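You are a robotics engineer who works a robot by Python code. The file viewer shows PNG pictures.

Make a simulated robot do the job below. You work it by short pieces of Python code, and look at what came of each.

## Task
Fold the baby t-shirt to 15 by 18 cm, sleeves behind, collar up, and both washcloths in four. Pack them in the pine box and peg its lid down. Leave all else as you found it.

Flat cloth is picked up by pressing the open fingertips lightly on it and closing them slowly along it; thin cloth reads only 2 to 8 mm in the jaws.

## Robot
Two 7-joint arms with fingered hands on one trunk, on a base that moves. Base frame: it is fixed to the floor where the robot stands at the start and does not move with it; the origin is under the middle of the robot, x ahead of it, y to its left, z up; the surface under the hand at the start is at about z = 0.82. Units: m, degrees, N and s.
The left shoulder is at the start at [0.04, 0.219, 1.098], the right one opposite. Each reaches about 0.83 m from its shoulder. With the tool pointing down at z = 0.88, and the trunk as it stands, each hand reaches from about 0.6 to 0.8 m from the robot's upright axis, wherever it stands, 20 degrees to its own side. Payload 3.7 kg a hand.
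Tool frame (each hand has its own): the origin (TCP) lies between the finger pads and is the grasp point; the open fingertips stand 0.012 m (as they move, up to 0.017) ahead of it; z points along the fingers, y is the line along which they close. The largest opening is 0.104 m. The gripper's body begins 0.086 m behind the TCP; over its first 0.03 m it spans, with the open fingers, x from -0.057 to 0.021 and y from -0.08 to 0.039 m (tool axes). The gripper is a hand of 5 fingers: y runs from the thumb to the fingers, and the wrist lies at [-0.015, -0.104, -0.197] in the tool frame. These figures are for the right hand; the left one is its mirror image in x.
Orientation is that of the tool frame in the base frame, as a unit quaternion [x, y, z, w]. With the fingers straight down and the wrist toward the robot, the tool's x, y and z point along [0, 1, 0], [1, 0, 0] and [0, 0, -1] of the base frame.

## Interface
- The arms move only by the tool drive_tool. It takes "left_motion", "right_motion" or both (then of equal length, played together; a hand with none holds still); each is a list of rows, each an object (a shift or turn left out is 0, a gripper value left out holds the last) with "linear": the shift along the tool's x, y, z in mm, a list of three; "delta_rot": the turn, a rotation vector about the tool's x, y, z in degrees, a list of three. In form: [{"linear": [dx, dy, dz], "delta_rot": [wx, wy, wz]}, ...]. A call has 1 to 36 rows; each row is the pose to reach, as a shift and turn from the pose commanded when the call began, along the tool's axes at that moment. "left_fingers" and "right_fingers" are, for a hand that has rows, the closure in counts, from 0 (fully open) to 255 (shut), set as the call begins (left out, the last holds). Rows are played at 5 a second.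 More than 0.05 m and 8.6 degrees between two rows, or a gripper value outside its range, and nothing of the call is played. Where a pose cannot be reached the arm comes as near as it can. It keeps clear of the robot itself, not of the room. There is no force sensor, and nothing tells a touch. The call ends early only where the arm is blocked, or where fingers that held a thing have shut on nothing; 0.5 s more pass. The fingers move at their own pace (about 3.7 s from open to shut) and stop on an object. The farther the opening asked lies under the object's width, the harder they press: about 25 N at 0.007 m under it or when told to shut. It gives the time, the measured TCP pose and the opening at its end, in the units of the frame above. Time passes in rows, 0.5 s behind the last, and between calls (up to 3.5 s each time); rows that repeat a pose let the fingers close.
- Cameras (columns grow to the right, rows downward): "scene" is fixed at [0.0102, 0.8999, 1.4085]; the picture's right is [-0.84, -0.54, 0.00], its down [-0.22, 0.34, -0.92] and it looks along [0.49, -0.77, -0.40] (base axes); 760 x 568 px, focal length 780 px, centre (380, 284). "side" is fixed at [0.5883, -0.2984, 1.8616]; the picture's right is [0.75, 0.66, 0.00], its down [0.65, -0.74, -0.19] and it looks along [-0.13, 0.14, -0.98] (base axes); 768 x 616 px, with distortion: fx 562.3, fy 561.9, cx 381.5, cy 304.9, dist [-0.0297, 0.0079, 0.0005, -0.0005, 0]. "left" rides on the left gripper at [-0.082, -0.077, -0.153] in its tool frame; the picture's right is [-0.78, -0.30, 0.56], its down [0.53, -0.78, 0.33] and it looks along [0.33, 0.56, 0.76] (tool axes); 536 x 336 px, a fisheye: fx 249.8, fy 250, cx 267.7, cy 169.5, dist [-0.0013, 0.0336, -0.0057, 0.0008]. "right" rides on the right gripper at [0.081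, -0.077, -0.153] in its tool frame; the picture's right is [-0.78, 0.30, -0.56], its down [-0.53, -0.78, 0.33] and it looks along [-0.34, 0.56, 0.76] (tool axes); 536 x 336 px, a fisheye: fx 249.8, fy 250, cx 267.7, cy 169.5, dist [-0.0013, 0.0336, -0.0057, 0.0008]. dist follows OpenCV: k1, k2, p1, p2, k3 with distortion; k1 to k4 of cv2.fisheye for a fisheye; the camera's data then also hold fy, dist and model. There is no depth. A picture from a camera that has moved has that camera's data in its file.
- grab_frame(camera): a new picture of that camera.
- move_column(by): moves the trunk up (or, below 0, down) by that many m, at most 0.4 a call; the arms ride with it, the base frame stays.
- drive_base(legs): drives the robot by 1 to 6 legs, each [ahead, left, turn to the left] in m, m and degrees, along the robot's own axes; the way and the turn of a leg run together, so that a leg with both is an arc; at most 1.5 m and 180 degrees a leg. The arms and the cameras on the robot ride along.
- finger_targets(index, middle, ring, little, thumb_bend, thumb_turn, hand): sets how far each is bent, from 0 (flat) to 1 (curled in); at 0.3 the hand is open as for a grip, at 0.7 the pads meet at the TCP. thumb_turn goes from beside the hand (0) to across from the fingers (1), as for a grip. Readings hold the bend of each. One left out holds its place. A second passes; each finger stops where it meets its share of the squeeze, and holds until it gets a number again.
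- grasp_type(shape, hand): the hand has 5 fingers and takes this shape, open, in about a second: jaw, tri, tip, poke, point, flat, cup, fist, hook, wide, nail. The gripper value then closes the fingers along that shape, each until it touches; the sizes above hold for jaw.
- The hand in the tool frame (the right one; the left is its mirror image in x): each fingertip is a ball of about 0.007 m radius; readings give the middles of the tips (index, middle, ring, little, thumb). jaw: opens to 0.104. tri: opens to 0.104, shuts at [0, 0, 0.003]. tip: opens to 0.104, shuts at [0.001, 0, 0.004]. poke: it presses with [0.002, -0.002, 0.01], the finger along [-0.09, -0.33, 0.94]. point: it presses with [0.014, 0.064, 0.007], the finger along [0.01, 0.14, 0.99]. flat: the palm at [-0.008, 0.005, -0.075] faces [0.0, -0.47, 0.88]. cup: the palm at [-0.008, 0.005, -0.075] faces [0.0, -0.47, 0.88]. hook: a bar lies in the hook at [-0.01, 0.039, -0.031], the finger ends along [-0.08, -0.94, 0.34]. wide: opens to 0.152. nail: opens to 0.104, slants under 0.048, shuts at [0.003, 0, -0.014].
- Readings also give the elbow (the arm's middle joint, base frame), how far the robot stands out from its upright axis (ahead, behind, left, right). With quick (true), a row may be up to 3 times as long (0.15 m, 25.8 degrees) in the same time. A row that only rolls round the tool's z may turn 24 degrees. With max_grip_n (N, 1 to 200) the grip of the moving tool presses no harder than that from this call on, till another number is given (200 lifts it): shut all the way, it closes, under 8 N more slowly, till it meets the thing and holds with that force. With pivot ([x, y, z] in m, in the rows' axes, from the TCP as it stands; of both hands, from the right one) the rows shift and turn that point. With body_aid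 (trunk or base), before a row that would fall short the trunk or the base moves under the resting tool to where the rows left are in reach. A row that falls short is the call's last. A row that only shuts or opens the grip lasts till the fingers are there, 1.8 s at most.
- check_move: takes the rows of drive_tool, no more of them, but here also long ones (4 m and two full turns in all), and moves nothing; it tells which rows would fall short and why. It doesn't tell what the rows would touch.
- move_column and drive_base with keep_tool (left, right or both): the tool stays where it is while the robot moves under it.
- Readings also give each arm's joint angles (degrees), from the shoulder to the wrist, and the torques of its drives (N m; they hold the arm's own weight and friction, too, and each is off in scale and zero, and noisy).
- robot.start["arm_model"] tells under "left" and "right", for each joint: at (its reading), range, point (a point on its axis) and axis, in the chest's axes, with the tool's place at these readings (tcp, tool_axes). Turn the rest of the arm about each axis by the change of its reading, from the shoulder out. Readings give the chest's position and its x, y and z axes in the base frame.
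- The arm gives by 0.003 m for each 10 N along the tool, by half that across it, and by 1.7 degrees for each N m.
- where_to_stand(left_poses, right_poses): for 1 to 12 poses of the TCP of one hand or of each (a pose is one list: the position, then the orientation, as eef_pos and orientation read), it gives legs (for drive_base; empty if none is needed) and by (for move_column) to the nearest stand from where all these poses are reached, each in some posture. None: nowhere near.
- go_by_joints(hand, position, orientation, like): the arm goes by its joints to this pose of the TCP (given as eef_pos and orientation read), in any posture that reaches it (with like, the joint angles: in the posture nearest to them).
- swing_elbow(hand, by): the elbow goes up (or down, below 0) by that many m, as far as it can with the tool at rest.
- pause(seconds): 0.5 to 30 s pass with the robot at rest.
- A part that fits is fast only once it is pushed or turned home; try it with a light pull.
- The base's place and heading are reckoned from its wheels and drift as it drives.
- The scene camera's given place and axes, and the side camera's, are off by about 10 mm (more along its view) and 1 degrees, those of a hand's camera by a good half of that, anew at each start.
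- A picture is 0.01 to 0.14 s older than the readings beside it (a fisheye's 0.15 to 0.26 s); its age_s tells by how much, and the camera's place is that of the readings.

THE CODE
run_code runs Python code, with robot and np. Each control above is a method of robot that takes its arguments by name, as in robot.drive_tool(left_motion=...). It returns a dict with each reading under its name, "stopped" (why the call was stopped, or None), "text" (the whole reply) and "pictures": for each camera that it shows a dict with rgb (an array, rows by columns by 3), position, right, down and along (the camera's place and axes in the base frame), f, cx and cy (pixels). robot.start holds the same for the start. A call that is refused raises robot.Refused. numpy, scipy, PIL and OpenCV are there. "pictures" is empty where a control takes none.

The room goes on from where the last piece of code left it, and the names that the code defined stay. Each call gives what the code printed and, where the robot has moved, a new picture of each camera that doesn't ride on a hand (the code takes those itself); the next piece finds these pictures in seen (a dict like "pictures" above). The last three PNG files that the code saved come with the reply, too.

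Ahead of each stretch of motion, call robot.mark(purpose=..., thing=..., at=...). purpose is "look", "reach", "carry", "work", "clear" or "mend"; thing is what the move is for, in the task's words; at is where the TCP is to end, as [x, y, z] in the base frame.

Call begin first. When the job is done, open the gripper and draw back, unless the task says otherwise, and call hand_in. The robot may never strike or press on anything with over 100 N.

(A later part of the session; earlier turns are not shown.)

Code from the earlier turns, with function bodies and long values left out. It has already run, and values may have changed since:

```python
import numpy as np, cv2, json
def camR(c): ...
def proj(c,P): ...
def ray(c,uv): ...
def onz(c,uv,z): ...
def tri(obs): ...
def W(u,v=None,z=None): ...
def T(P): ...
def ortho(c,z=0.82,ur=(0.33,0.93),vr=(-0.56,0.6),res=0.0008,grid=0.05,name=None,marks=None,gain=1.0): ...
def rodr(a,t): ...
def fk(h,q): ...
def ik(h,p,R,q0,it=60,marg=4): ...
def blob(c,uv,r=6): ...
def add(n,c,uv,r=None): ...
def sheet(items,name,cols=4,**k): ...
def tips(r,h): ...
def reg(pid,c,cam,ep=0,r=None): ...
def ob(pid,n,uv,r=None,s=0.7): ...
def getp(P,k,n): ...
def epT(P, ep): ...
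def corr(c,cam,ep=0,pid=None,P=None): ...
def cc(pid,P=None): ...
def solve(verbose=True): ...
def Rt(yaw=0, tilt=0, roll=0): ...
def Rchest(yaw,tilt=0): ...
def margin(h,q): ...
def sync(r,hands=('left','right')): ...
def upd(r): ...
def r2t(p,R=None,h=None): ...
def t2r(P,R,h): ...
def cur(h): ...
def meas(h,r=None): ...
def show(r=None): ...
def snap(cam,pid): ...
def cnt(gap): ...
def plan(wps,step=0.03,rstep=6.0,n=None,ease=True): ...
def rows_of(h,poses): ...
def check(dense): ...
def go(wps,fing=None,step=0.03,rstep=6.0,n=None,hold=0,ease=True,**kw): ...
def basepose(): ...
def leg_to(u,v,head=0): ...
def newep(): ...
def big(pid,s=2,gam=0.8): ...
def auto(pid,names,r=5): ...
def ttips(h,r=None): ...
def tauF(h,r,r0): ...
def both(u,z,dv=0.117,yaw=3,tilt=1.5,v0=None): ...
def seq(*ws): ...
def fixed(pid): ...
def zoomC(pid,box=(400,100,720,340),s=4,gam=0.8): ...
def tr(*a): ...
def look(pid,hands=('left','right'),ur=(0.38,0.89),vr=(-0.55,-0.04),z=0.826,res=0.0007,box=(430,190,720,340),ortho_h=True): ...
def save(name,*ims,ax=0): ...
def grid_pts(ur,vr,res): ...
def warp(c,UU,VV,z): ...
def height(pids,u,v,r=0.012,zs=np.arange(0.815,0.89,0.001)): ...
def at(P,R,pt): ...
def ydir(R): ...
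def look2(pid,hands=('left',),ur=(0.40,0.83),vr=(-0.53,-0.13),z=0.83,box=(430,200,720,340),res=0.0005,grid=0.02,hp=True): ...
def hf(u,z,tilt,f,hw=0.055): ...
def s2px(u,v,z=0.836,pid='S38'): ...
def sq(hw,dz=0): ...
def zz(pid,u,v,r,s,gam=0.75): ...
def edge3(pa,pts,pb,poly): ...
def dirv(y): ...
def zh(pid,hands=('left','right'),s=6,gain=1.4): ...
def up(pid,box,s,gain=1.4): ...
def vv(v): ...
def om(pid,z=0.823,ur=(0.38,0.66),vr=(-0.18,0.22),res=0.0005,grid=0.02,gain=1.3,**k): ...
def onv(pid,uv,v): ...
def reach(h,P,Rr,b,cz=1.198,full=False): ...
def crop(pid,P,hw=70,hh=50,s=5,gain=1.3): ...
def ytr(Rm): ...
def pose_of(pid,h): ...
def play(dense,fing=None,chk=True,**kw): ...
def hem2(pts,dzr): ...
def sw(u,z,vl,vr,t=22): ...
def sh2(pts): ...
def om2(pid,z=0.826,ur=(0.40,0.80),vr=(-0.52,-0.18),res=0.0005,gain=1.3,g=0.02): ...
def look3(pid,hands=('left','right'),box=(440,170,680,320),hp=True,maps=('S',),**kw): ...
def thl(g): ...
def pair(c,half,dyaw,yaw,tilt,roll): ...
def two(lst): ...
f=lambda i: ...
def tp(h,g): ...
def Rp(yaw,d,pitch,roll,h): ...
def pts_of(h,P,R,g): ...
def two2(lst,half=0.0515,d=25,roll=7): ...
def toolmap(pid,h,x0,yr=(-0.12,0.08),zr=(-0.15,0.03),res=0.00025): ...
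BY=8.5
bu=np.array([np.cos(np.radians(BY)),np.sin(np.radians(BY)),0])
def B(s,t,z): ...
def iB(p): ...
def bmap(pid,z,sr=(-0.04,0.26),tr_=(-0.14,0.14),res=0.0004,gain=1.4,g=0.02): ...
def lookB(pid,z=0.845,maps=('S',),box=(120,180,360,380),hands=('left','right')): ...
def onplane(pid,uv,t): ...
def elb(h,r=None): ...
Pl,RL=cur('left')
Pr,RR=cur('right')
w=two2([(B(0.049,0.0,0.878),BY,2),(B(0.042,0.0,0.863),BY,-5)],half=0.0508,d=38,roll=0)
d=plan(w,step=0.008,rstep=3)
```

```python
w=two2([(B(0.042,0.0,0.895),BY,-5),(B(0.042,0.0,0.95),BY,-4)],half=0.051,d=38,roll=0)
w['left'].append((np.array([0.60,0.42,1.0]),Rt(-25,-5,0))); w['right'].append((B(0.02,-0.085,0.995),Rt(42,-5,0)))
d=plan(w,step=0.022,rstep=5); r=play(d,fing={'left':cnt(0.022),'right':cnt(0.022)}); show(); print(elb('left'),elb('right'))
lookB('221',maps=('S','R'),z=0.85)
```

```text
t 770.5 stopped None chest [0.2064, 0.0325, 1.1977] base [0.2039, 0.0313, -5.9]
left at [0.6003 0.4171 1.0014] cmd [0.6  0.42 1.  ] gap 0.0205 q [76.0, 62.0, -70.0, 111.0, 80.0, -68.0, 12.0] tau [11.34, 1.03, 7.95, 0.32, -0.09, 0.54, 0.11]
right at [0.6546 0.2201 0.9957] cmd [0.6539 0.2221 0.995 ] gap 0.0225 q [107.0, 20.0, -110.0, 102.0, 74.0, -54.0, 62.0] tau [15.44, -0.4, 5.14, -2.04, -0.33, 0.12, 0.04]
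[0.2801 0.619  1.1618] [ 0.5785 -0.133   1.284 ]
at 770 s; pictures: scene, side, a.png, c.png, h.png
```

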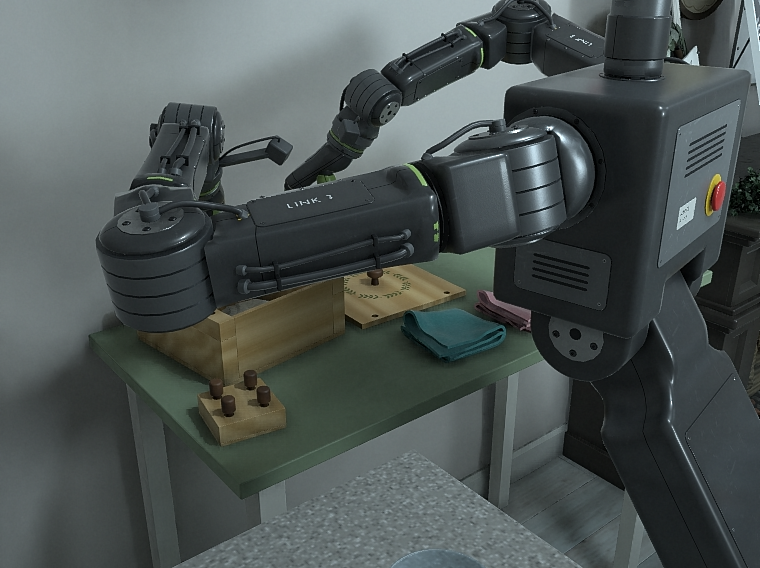

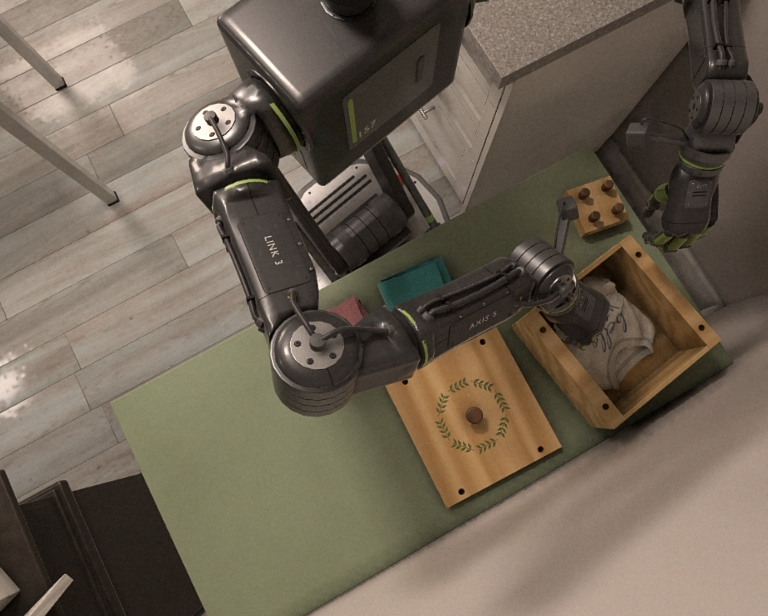

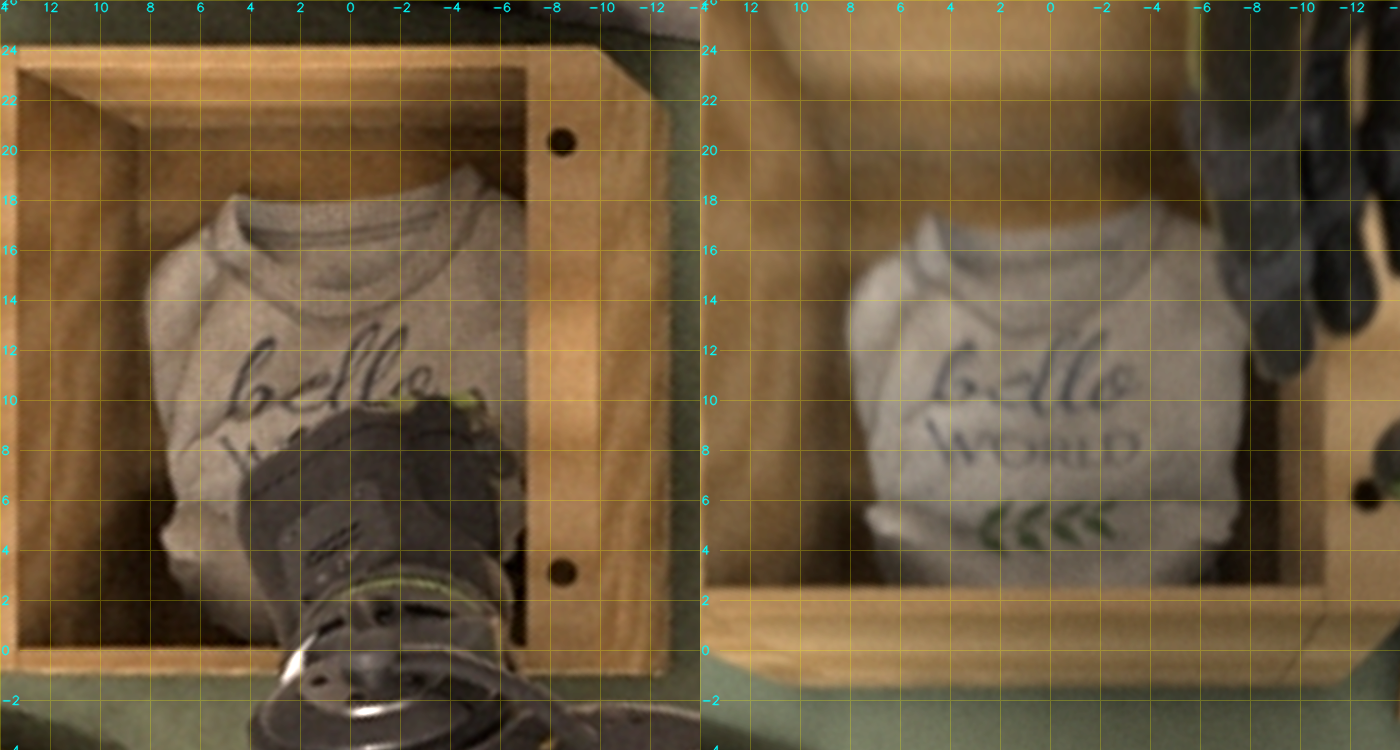

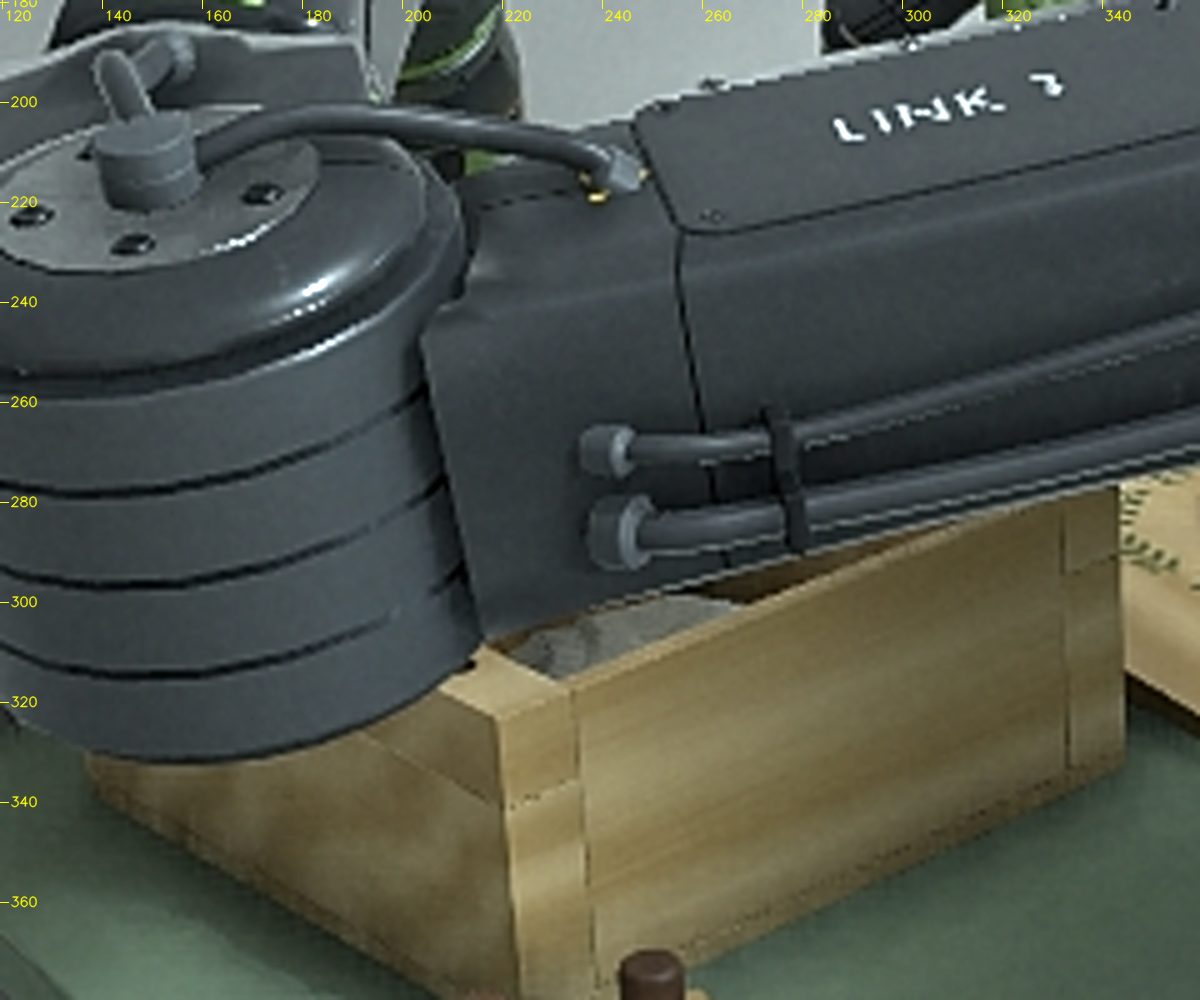

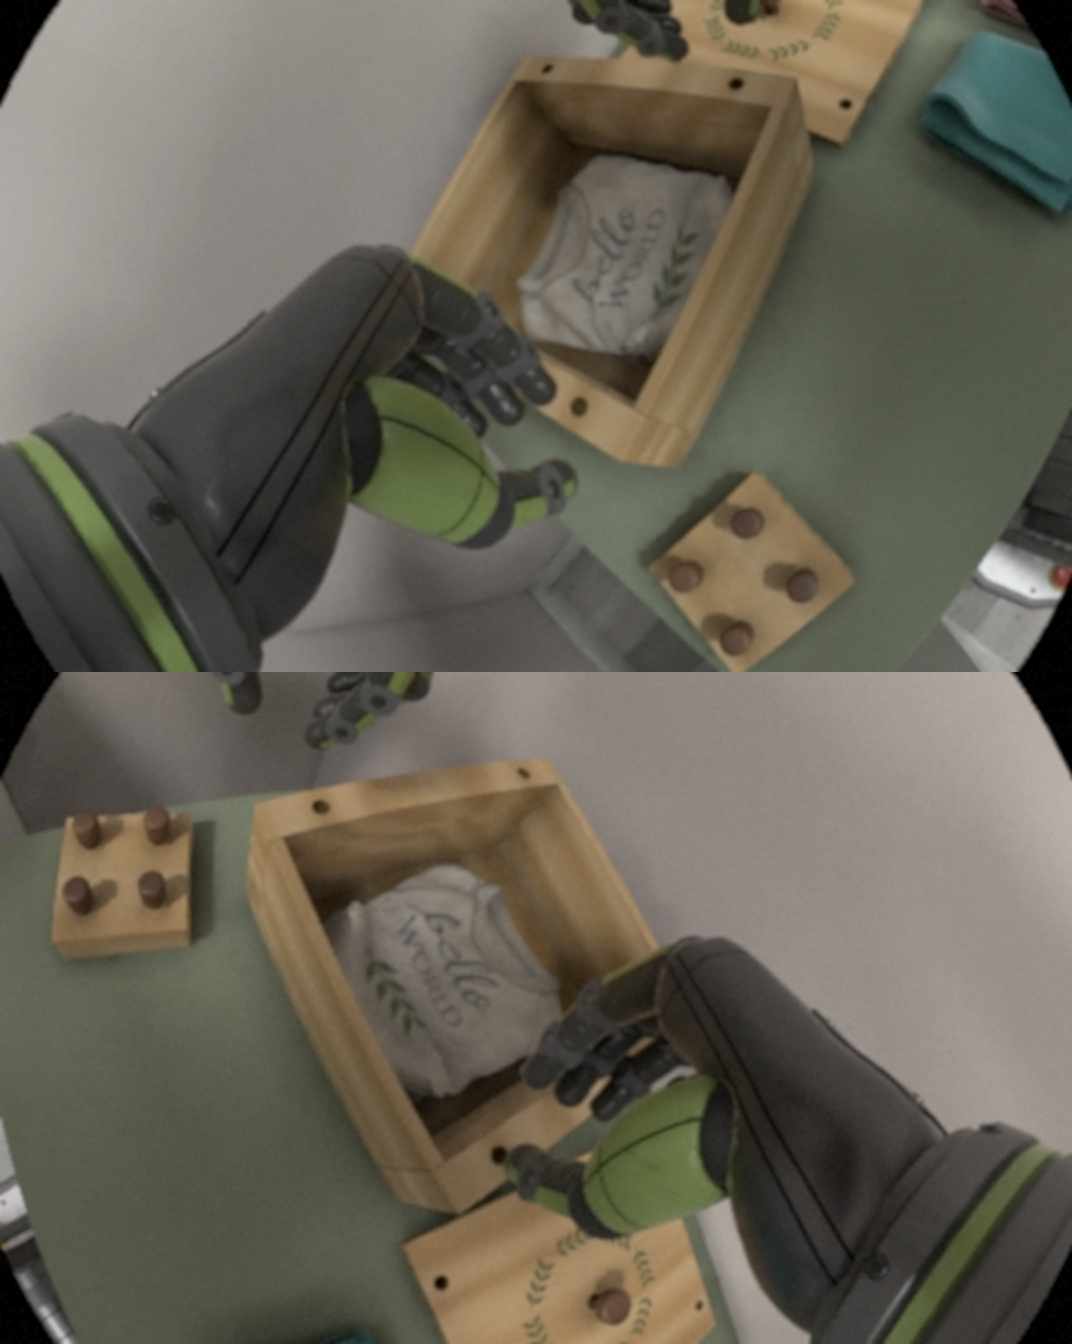

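```python
robot.mark(purpose='reach',thing='pink washcloth',at=W(0.60,-0.06,0.96).tolist())
d=plan({'right':[((0.63,0.10,0.99),Rt(25,-6,0)),((0.60,-0.02,0.965),Rt(5,-8,0))]},step=0.035); print(check(d))
r=play(d,fing={'right':cnt(0.04)}); show(); print(elb('left'),elb('right'))
fixed('222'); snap('right','R222'); snap('left','L222')
save('a.png',bmap('S222',0.85,gain=1.9),bmap('L222',0.85,gain=1.7),ax=1)
save('c.png',up('S222',(540,255,680,405),7,1.9),up('L222',(240,50,400,200),7,1.7),ax=1)
save('h.png',big('R222'))
```

```text
every row is in reach
right fingertips at the last pose, as now bent (base frame): [[0.576, -0.211, 0.957], [0.572, -0.228, 0.957], [0.569, -0.245, 0.961], [0.569, -0.26, 0.972], [0.539, -0.209, 0.963]]
t 773.0 stopped None chest [0.2056, 0.0317, 1.198] base [0.2039, 0.0313, -5.9]
left at [0.601  0.4166 1.0011] cmd [0.6  0.42 1.  ] gap 0.0205 q [76.0, 61.0, -70.0, 111.0, 80.0, -68.0, 11.0] tau [11.03, 0.52, 7.75, 0.55, -0.18, 0.63, 0.2]
right at [ 0.6002 -0.0233  0.9649] cmd [ 0.6   -0.02   0.965] gap 0.0396 q [114.0, 58.0, -124.0, 137.0, 59.0, -71.0, 93.0] tau [10.72, -3.67, 3.86, -1.39, -0.33, -0.2, -0.1]
[0.2801 0.619  1.1618] [ 0.4974 -0.324   1.2659]
at 773 s; pictures: scene, side, a.png, h.png
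```

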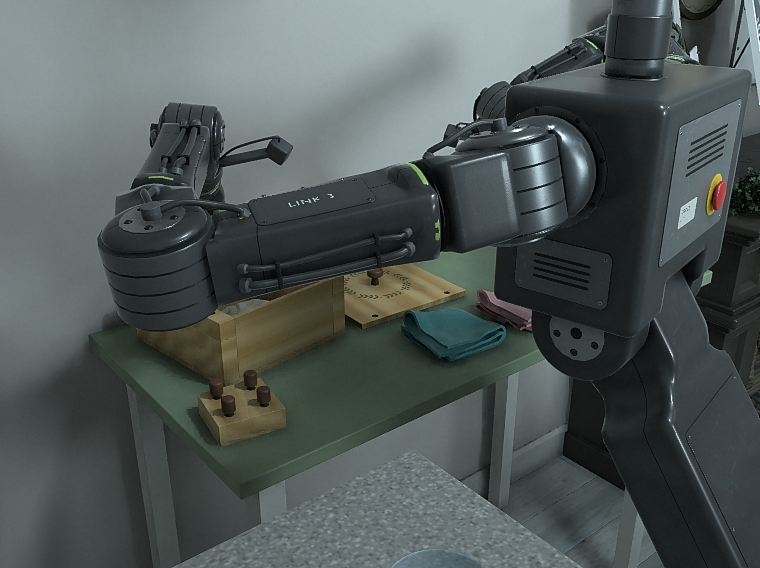

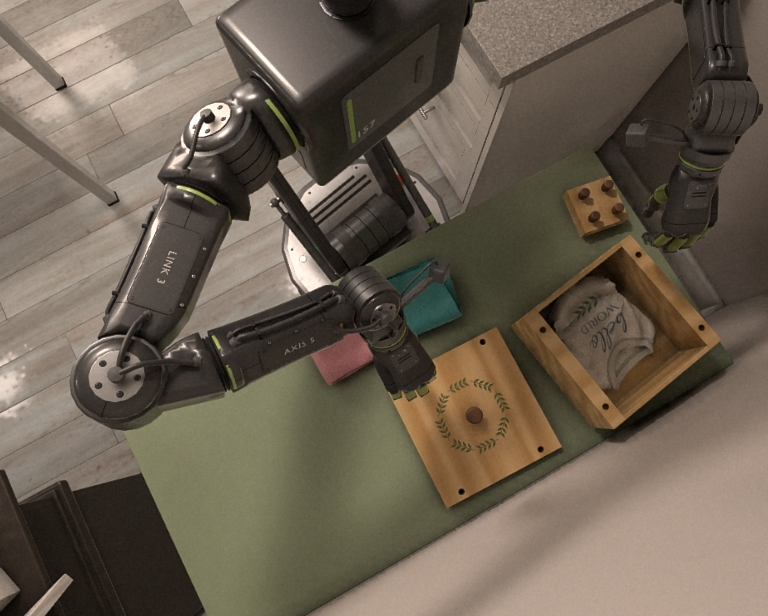

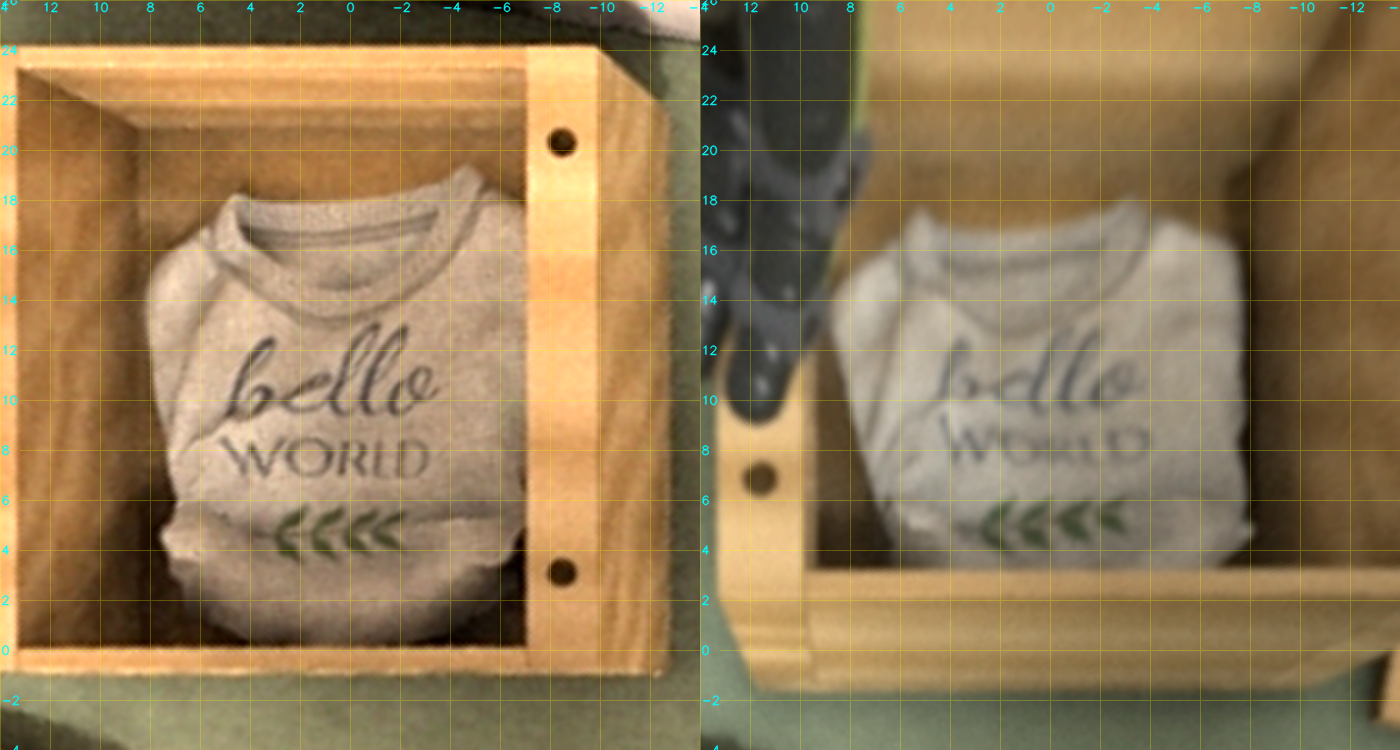

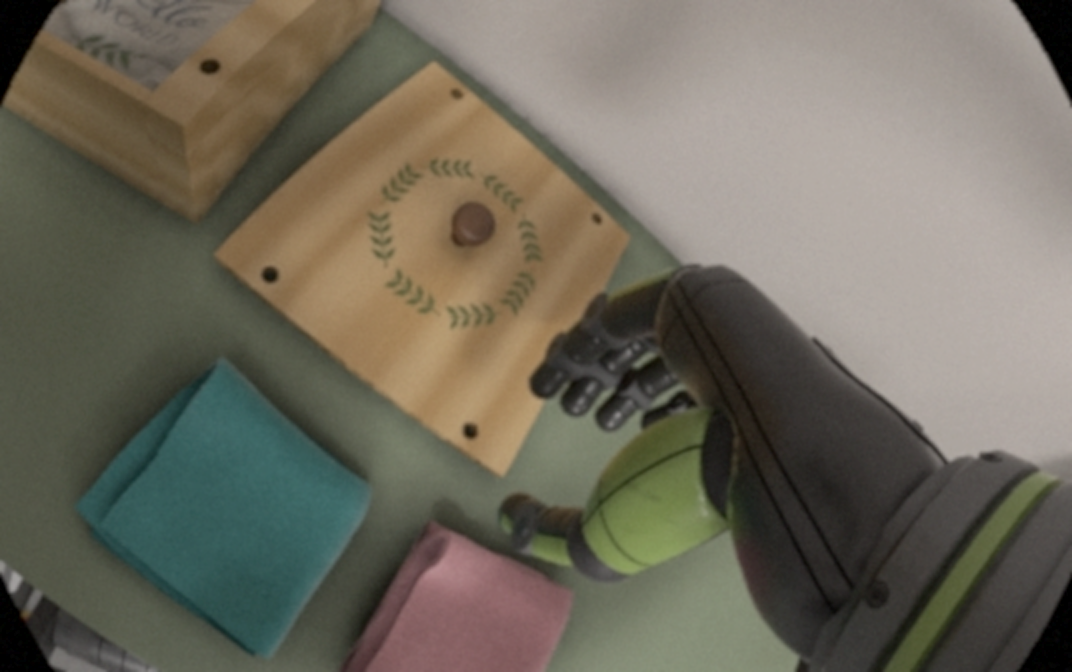

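```python
save('a.png',up('S222',(545,265,665,395),7,1.9),up('L221',(250,65,380,190),7,1.7),ax=1)
save('c.png',up('R221',(150,85,290,225),7,1.7))
```

```text
at 773 s; pictures: a.png, c.png
```

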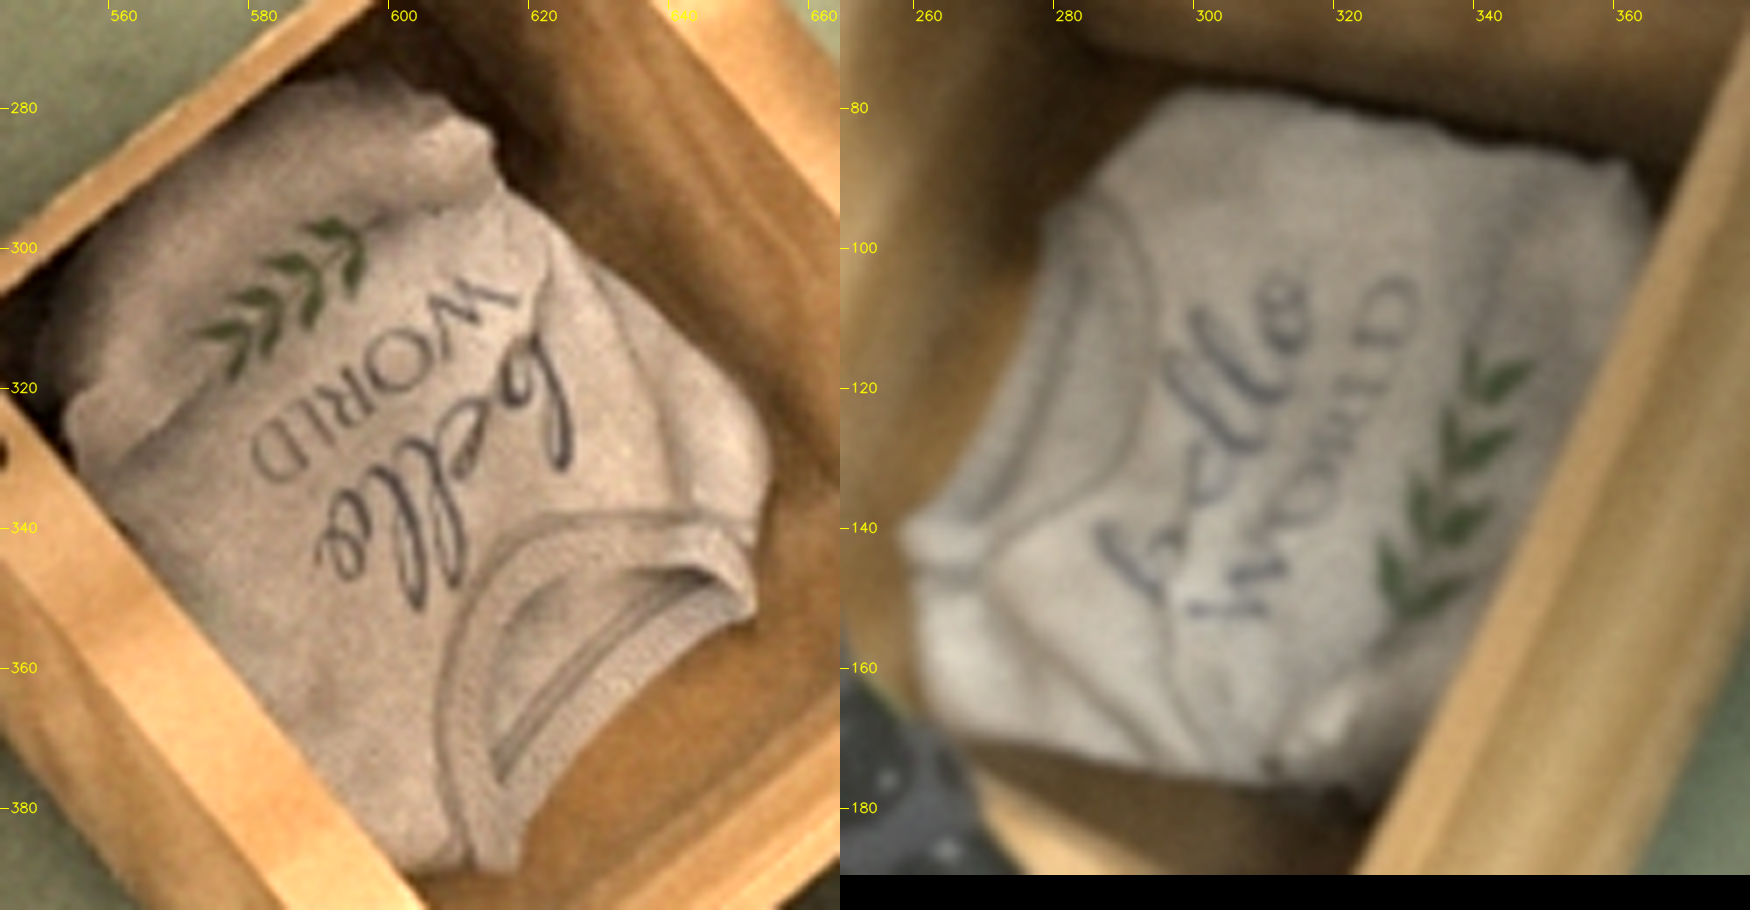

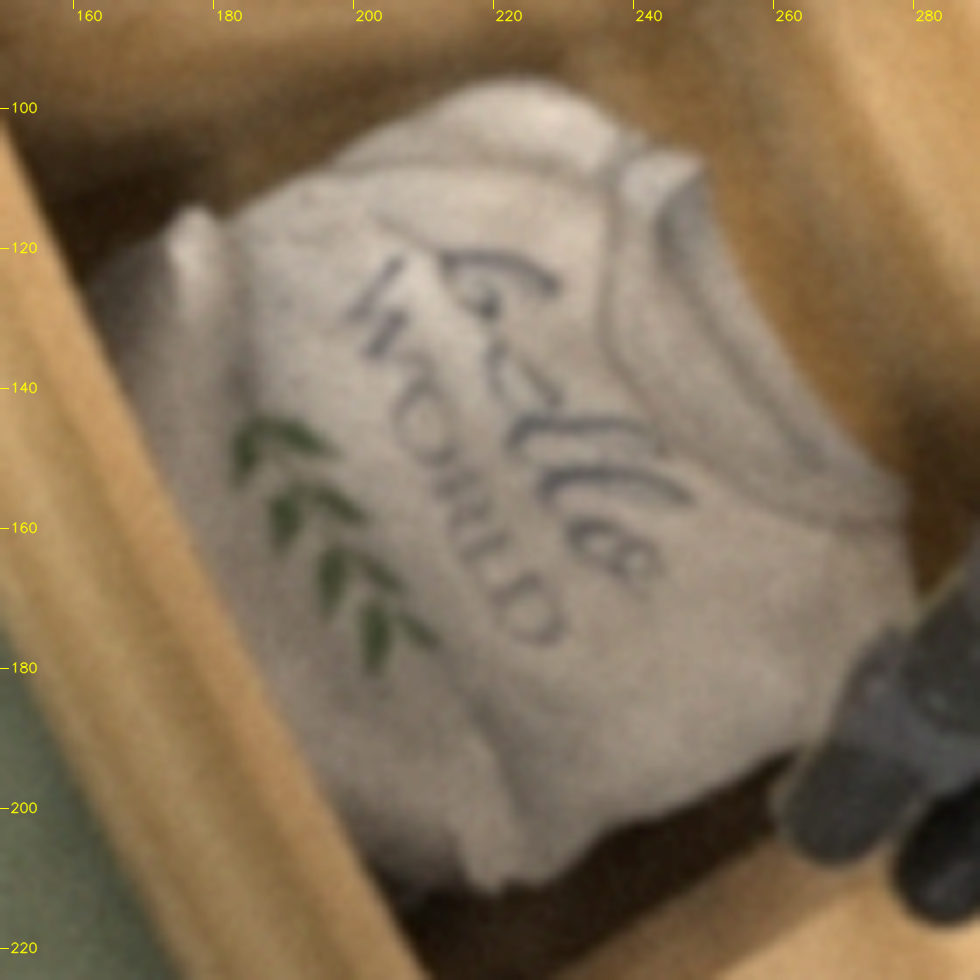

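```python
for n,a in [('collar L tip',(('S222',(652,351)),('L221',(258,142)),('R221',(250,108)))),('collar R tip',(('S222',(618,388)),('L221',(279,95)),('R221',(279,154)))),
 ('l top',(('S222',(604,352)),('L221',(300,109)),('R221',(248,156)))),('h top',(('S222',(624,331)),('L221',(286,140)),('R221',(229,126)))),
 ('W',(('S222',(618,308)),('L221',(299,152)),('R221',(207,121)))),('D',(('S222',(583,332)),('L221',(330,106)),('R221',(228,176)))),
 ('leaf L',(('S222',(596,296)),('L221',(330,153)),('R221',(185,145)))),('leaf R',(('S222',(578,311)),('L221',(342,121)),('R221',(203,171)))),
 ('corner L',(('S222',(614,283)),('R221',(177,114)),('L221',(316,172)))),('corner R',(('S222',(554,323)),('L221',(362,88)),('R221',(219,212)))),
 ('shoulder L',(('S222',(654,328)),('L221',(263,168)),('R221',(224,96)))),('shoulder R',(('L221',(299,78)),('R221',(279,181))))]:
    print(n,end=' '); print('   ->',iB(tr(*a)))
```

```text
collar L tip [0.796  0.3827 0.8367] [[0.3, 0.3], [0.3, -0.6], [-0.7, -0.4]]
   -> [0.1842 0.0529 0.8367]
collar R tip [0.8217 0.2929 0.8326] [[-0.3, -0.0], [-0.2, 0.1], [0.1, -0.0]]
   -> [ 0.1964 -0.0398  0.8326]
l top [0.7535 0.3013 0.8453] [[-0.0, 0.0], [0.1, -0.0], [0.1, -0.1]]
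   -> [ 0.1302 -0.0214  0.8453]
h top [0.7398 0.3541 0.8467] [[0.6, 0.3], [1.1, -0.4], [-0.2, -0.6]]
   -> [0.1244 0.0328 0.8467]
W [0.6978 0.3599 0.8643] [[0.6, 0.1], [0.2, -0.4], [-0.5, 0.3]]
   -> [0.0837 0.0448 0.8643]
D [0.7026 0.2805 0.8596] [[-1.2, -0.1], [-1.2, -0.2], [-0.4, -0.5]]
   -> [ 0.0768 -0.0344  0.8596]
leaf L [0.6599 0.3375 0.8579] [[-0.5, 0.6], [0.4, -0.4], [-0.5, -1.5]]
   -> [0.043  0.0283 0.8579]
leaf R [0.6677 0.2934 0.8661] [[0.7, 0.1], [-0.0, -0.2], [-0.5, 0.9]]
   -> [ 0.0442 -0.0165  0.8661]
corner L [0.654  0.3712 0.877 ] [[-0.6, -0.3], [-0.6, 0.8], [-1.9, -0.1]]
   -> [0.0421 0.0624 0.877 ]
corner R [0.6653 0.2403 0.8742] [[0.1, 0.4], [0.0, -0.6], [-1.0, -0.3]]
   -> [ 0.034  -0.0687  0.8742]
shoulder L [0.7628 0.4147 0.8266] [[0.2, -0.1], [0.1, -0.1], [-0.0, 0.2]]
   -> [0.1562 0.0894 0.8266]
shoulder R [0.7968 0.2504 0.8396] [[0.8, 0.2], [0.7, -0.6]]
   -> [ 0.1655 -0.0781  0.8396]
at 773 s; pictures: none, as the robot has not moved
```

```python
robot.mark(purpose='work',thing='baby t-shirt',at=W(*B(0.028,0.05,0.853)).tolist())
Ra=Rp(BY,40,-20,0,'left')
for z in (0.853,): print([iB(p).round(3).tolist() for p in pts_of('left',B(0.028,0.05,z),Ra,0.0)])
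w=[(B(0.06,0.055,0.975),Rp(BY,38,-14,0,'left')),(B(0.068,0.049,0.93),Ra),(B(0.068,0.049,0.876),Ra)]
d=plan({'left':w},step=0.022); print(check(d)); r=play(d,fing={'left':cnt(0.004)})
r=go({'left':[(B(0.048,0.049,0.870),Ra),(B(0.033,0.049,0.862),Ra),(B(0.029,0.049,0.854),Ra)]},step=0.009); show(); print(elb('left'))
lookB('223',maps=('S',),z=0.85,hands=('left',),box=None)
```

```text
[[0.028, 0.041, 0.849], [0.038, 0.054, 0.845], [0.051, 0.066, 0.845], [0.064, 0.078, 0.857], [0.021, 0.055, 0.852], [-0.024, 0.037, 1.035], [0.066, 0.003, 0.903]]
every row is in reach
left fingertips at the last pose, as now bent (base frame): [[0.761, 0.104, 0.871], [0.773, 0.115, 0.867], [0.788, 0.125, 0.867], [0.804, 0.132, 0.875], [0.744, 0.136, 0.88]]
t 778.6 stopped None chest [0.2057, 0.0307, 1.1974] base [0.2039, 0.0313, -5.9]
left at [0.6442 0.3539 0.8563] cmd [0.643  0.3559 0.854 ] gap 0.0035 q [65.0, 40.0, -75.0, 83.0, 85.0, -65.0, -2.0] tau [11.99, 0.05, 6.09, 1.91, 0.27, 0.08, 0.14]
right at [ 0.6006 -0.0234  0.9651] cmd [ 0.6   -0.02   0.965] gap 0.0396 q [114.0, 58.0, -123.0, 137.0, 59.0, -71.0, 93.0] tau [10.13, -3.23, 3.8, -1.25, -0.39, -0.13, -0.05]
[0.3659 0.5552 1.0937]
at 779 s; pictures: scene, side, a.png, h.png
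```

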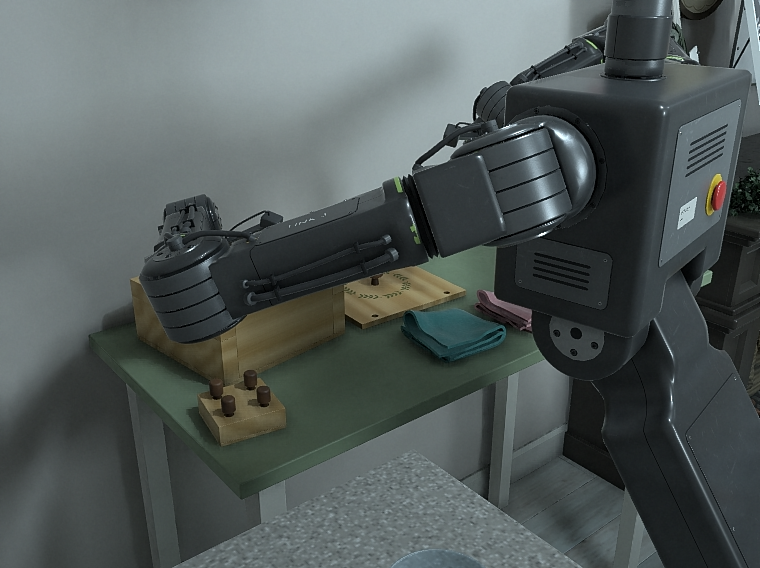

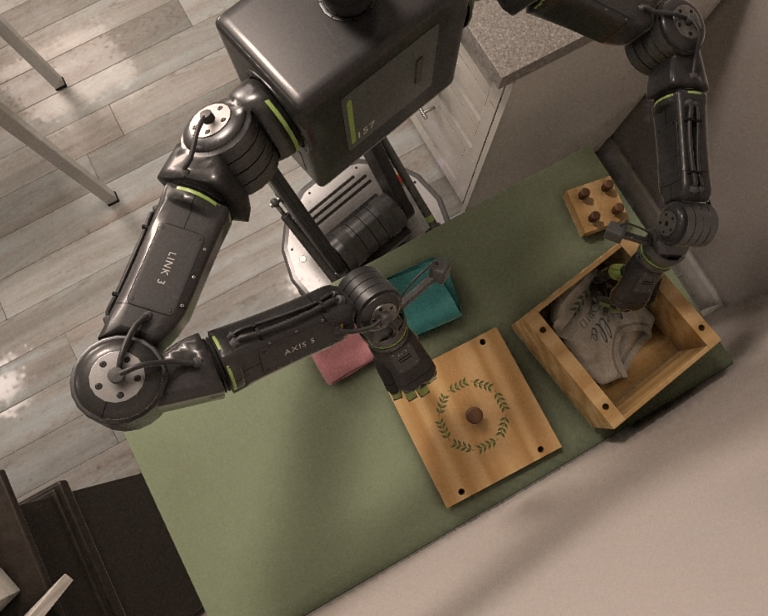

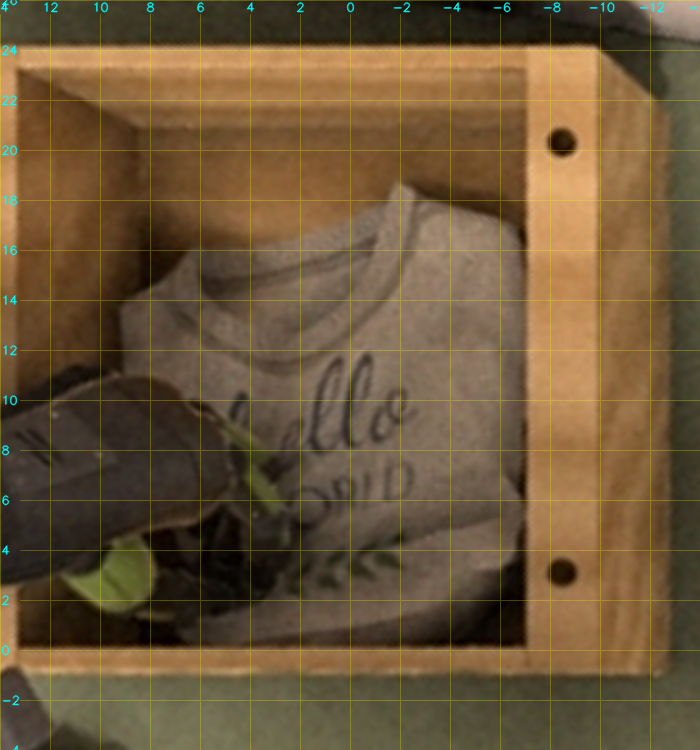

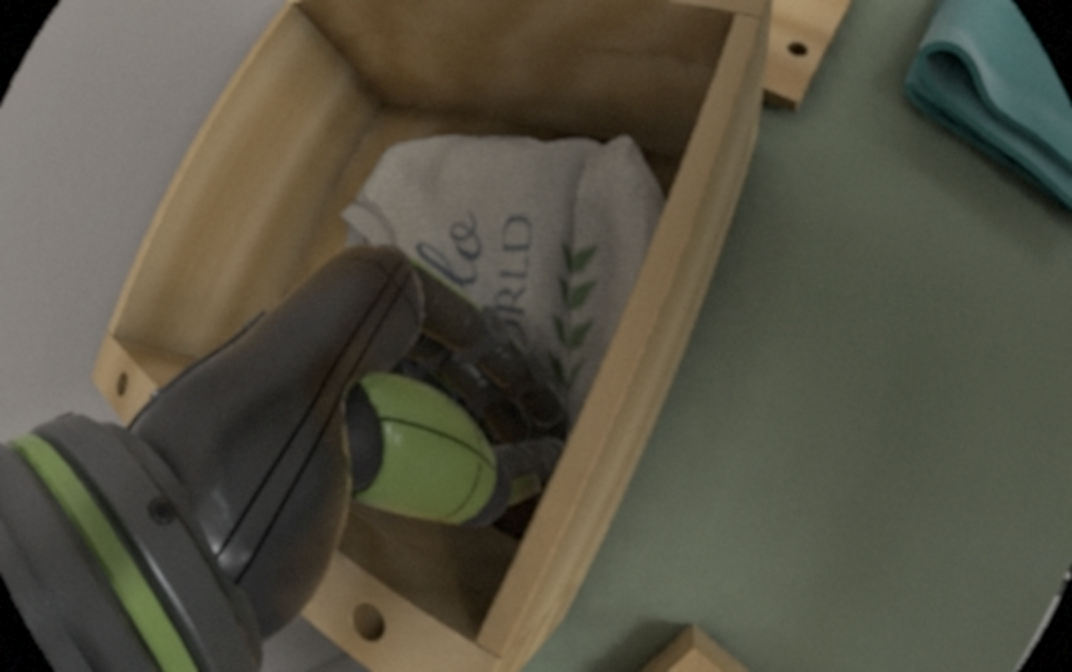

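```python
robot.mark(purpose='mend',thing='baby t-shirt',at=W(*B(0.058,0.045,0.854)).tolist())
r=go({'left':[(B(0.058,0.045,0.8545),Ra)]},step=0.006); show()
lookB('224',maps=('S',),z=0.85,hands=('left',),box=None)
```

```text
t 780.9 stopped None chest [0.2057, 0.0308, 1.1991] base [0.2039, 0.0313, -5.9]
left at [0.6724 0.3531 0.8565] cmd [0.6723 0.3563 0.8545] gap 0.0037 q [67.0, 35.0, -76.0, 74.0, 87.0, -65.0, -6.0] tau [13.88, 0.27, 6.68, 1.2, 0.0, 0.51, 0.04]
right at [ 0.6004 -0.0234  0.9652] cmd [ 0.6   -0.02   0.965] gap 0.0396 q [114.0, 57.0, -123.0, 137.0, 59.0, -71.0, 94.0] tau [10.37, -2.63, 3.78, -0.96, -0.38, -0.15, -0.05]
at 781 s; pictures: scene, side, a.png, h.png
```

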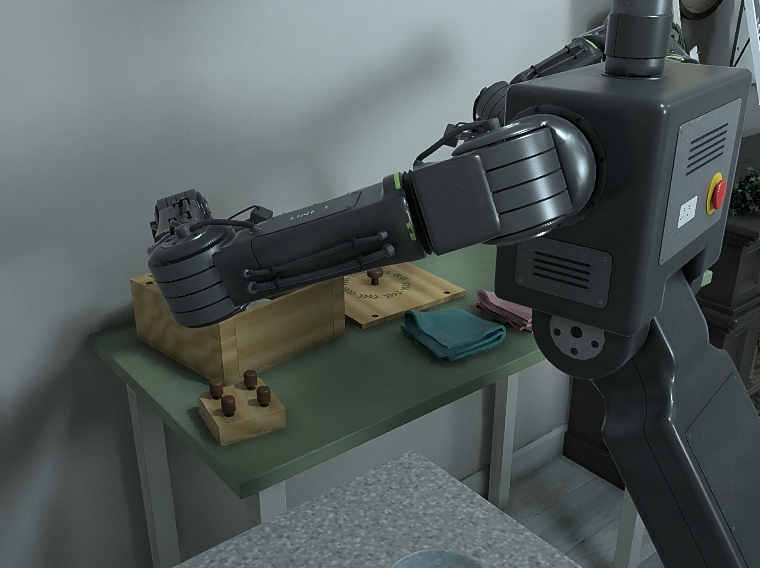

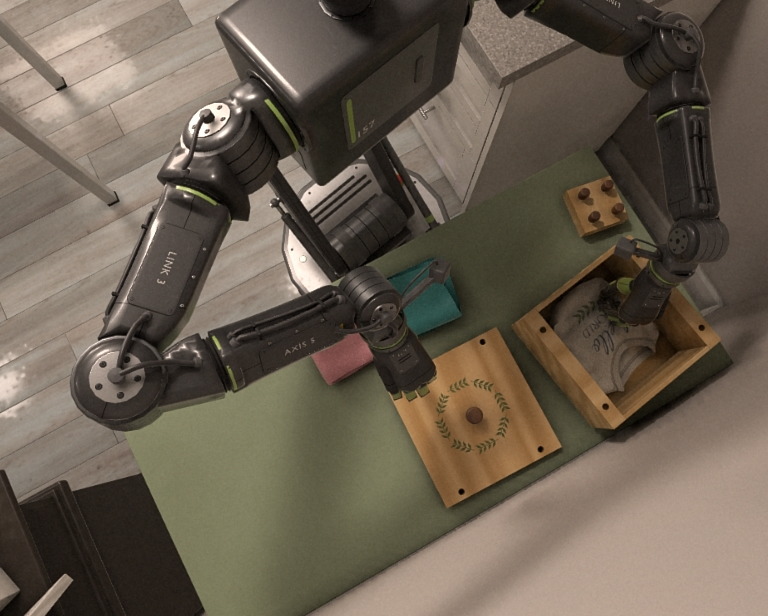

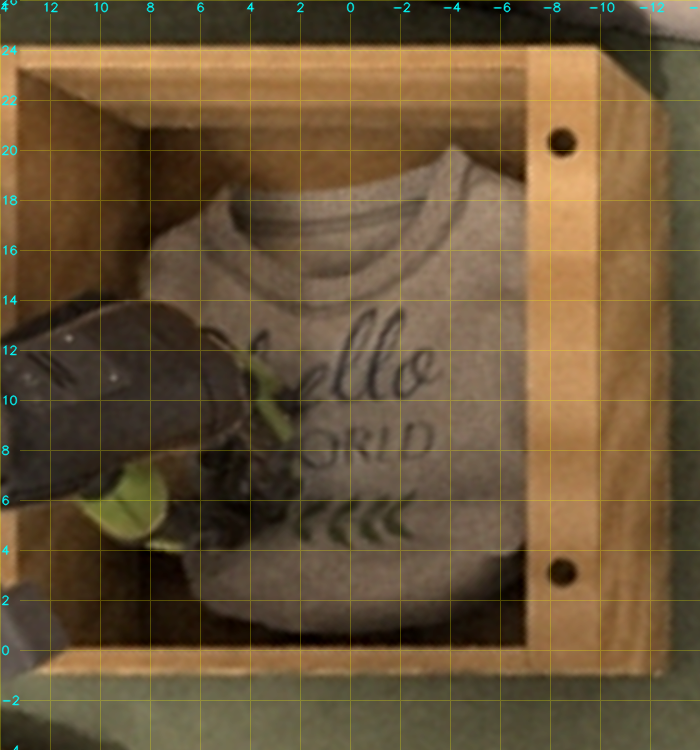

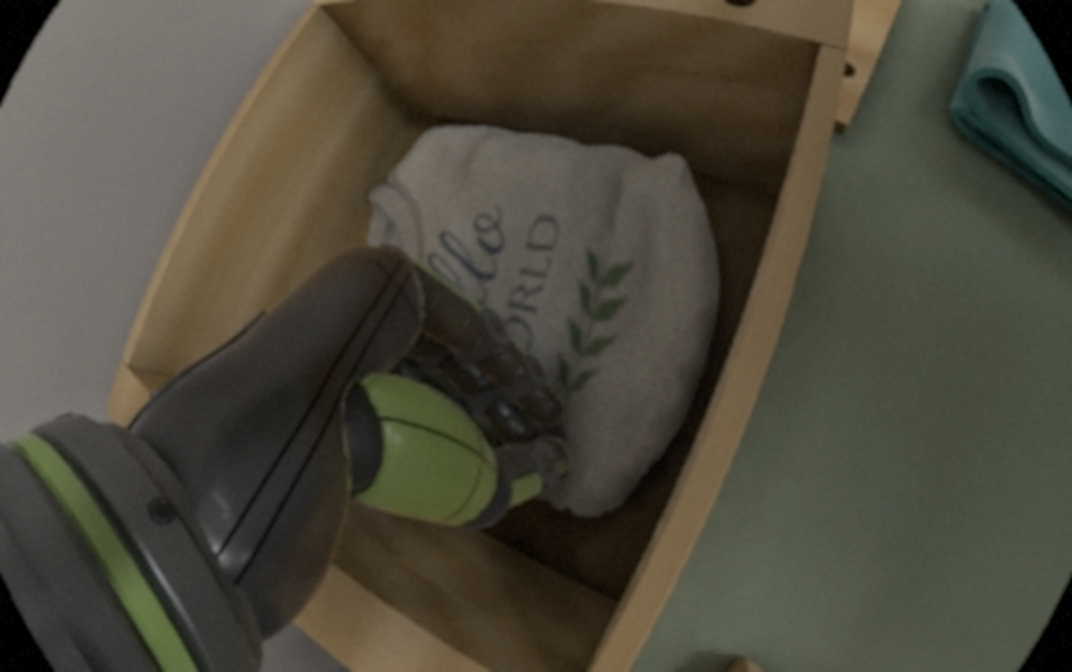

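```python
robot.mark(purpose='work',thing='baby t-shirt',at=W(*B(0.036,-0.054,0.857)).tolist())
Rb=Rp(BY,10,-20,0,'left')
print([iB(p).round(3).tolist() for p in pts_of('left',B(0.036,-0.054,0.857),Rb,0.0)])
w=[(B(0.058,0.044,0.885),Ra),(B(0.066,0.0,0.897),Rp(BY,25,-20,0,'left')),(B(0.070,-0.05,0.892),Rb),(B(0.068,-0.054,0.874),Rb),(B(0.052,-0.054,0.868),Rb),(B(0.038,-0.054,0.858),Rb)]
d=plan({'left':w},step=0.014); r=play(d); show(); print(elb('left'))
lookB('225',maps=('S',),z=0.85,hands=('left',),box=None)
```

```text
[[0.04, -0.061, 0.851], [0.043, -0.044, 0.85], [0.048, -0.028, 0.853], [0.055, -0.013, 0.867], [0.028, -0.053, 0.857], [0.004, -0.12, 1.032], [0.094, -0.085, 0.9]]
t 784.7 stopped None chest [0.2061, 0.0301, 1.1989] base [0.2039, 0.0313, -5.9]
left at [0.6674 0.252  0.8595] cmd [0.6671 0.2554 0.858 ] gap 0.0039 q [71.0, 24.0, -84.0, 86.0, 62.0, -73.0, 51.0] tau [14.25, -0.95, 7.14, 1.44, -0.18, 0.16, 0.11]
right at [ 0.6008 -0.0237  0.9652] cmd [ 0.6   -0.02   0.965] gap 0.0396 q [114.0, 57.0, -123.0, 137.0, 59.0, -71.0, 94.0] tau [10.23, -3.09, 4.03, -1.11, -0.39, -0.16, -0.06]
[0.43   0.4902 1.1036]
at 785 s; pictures: scene, side, a.png, h.png
```

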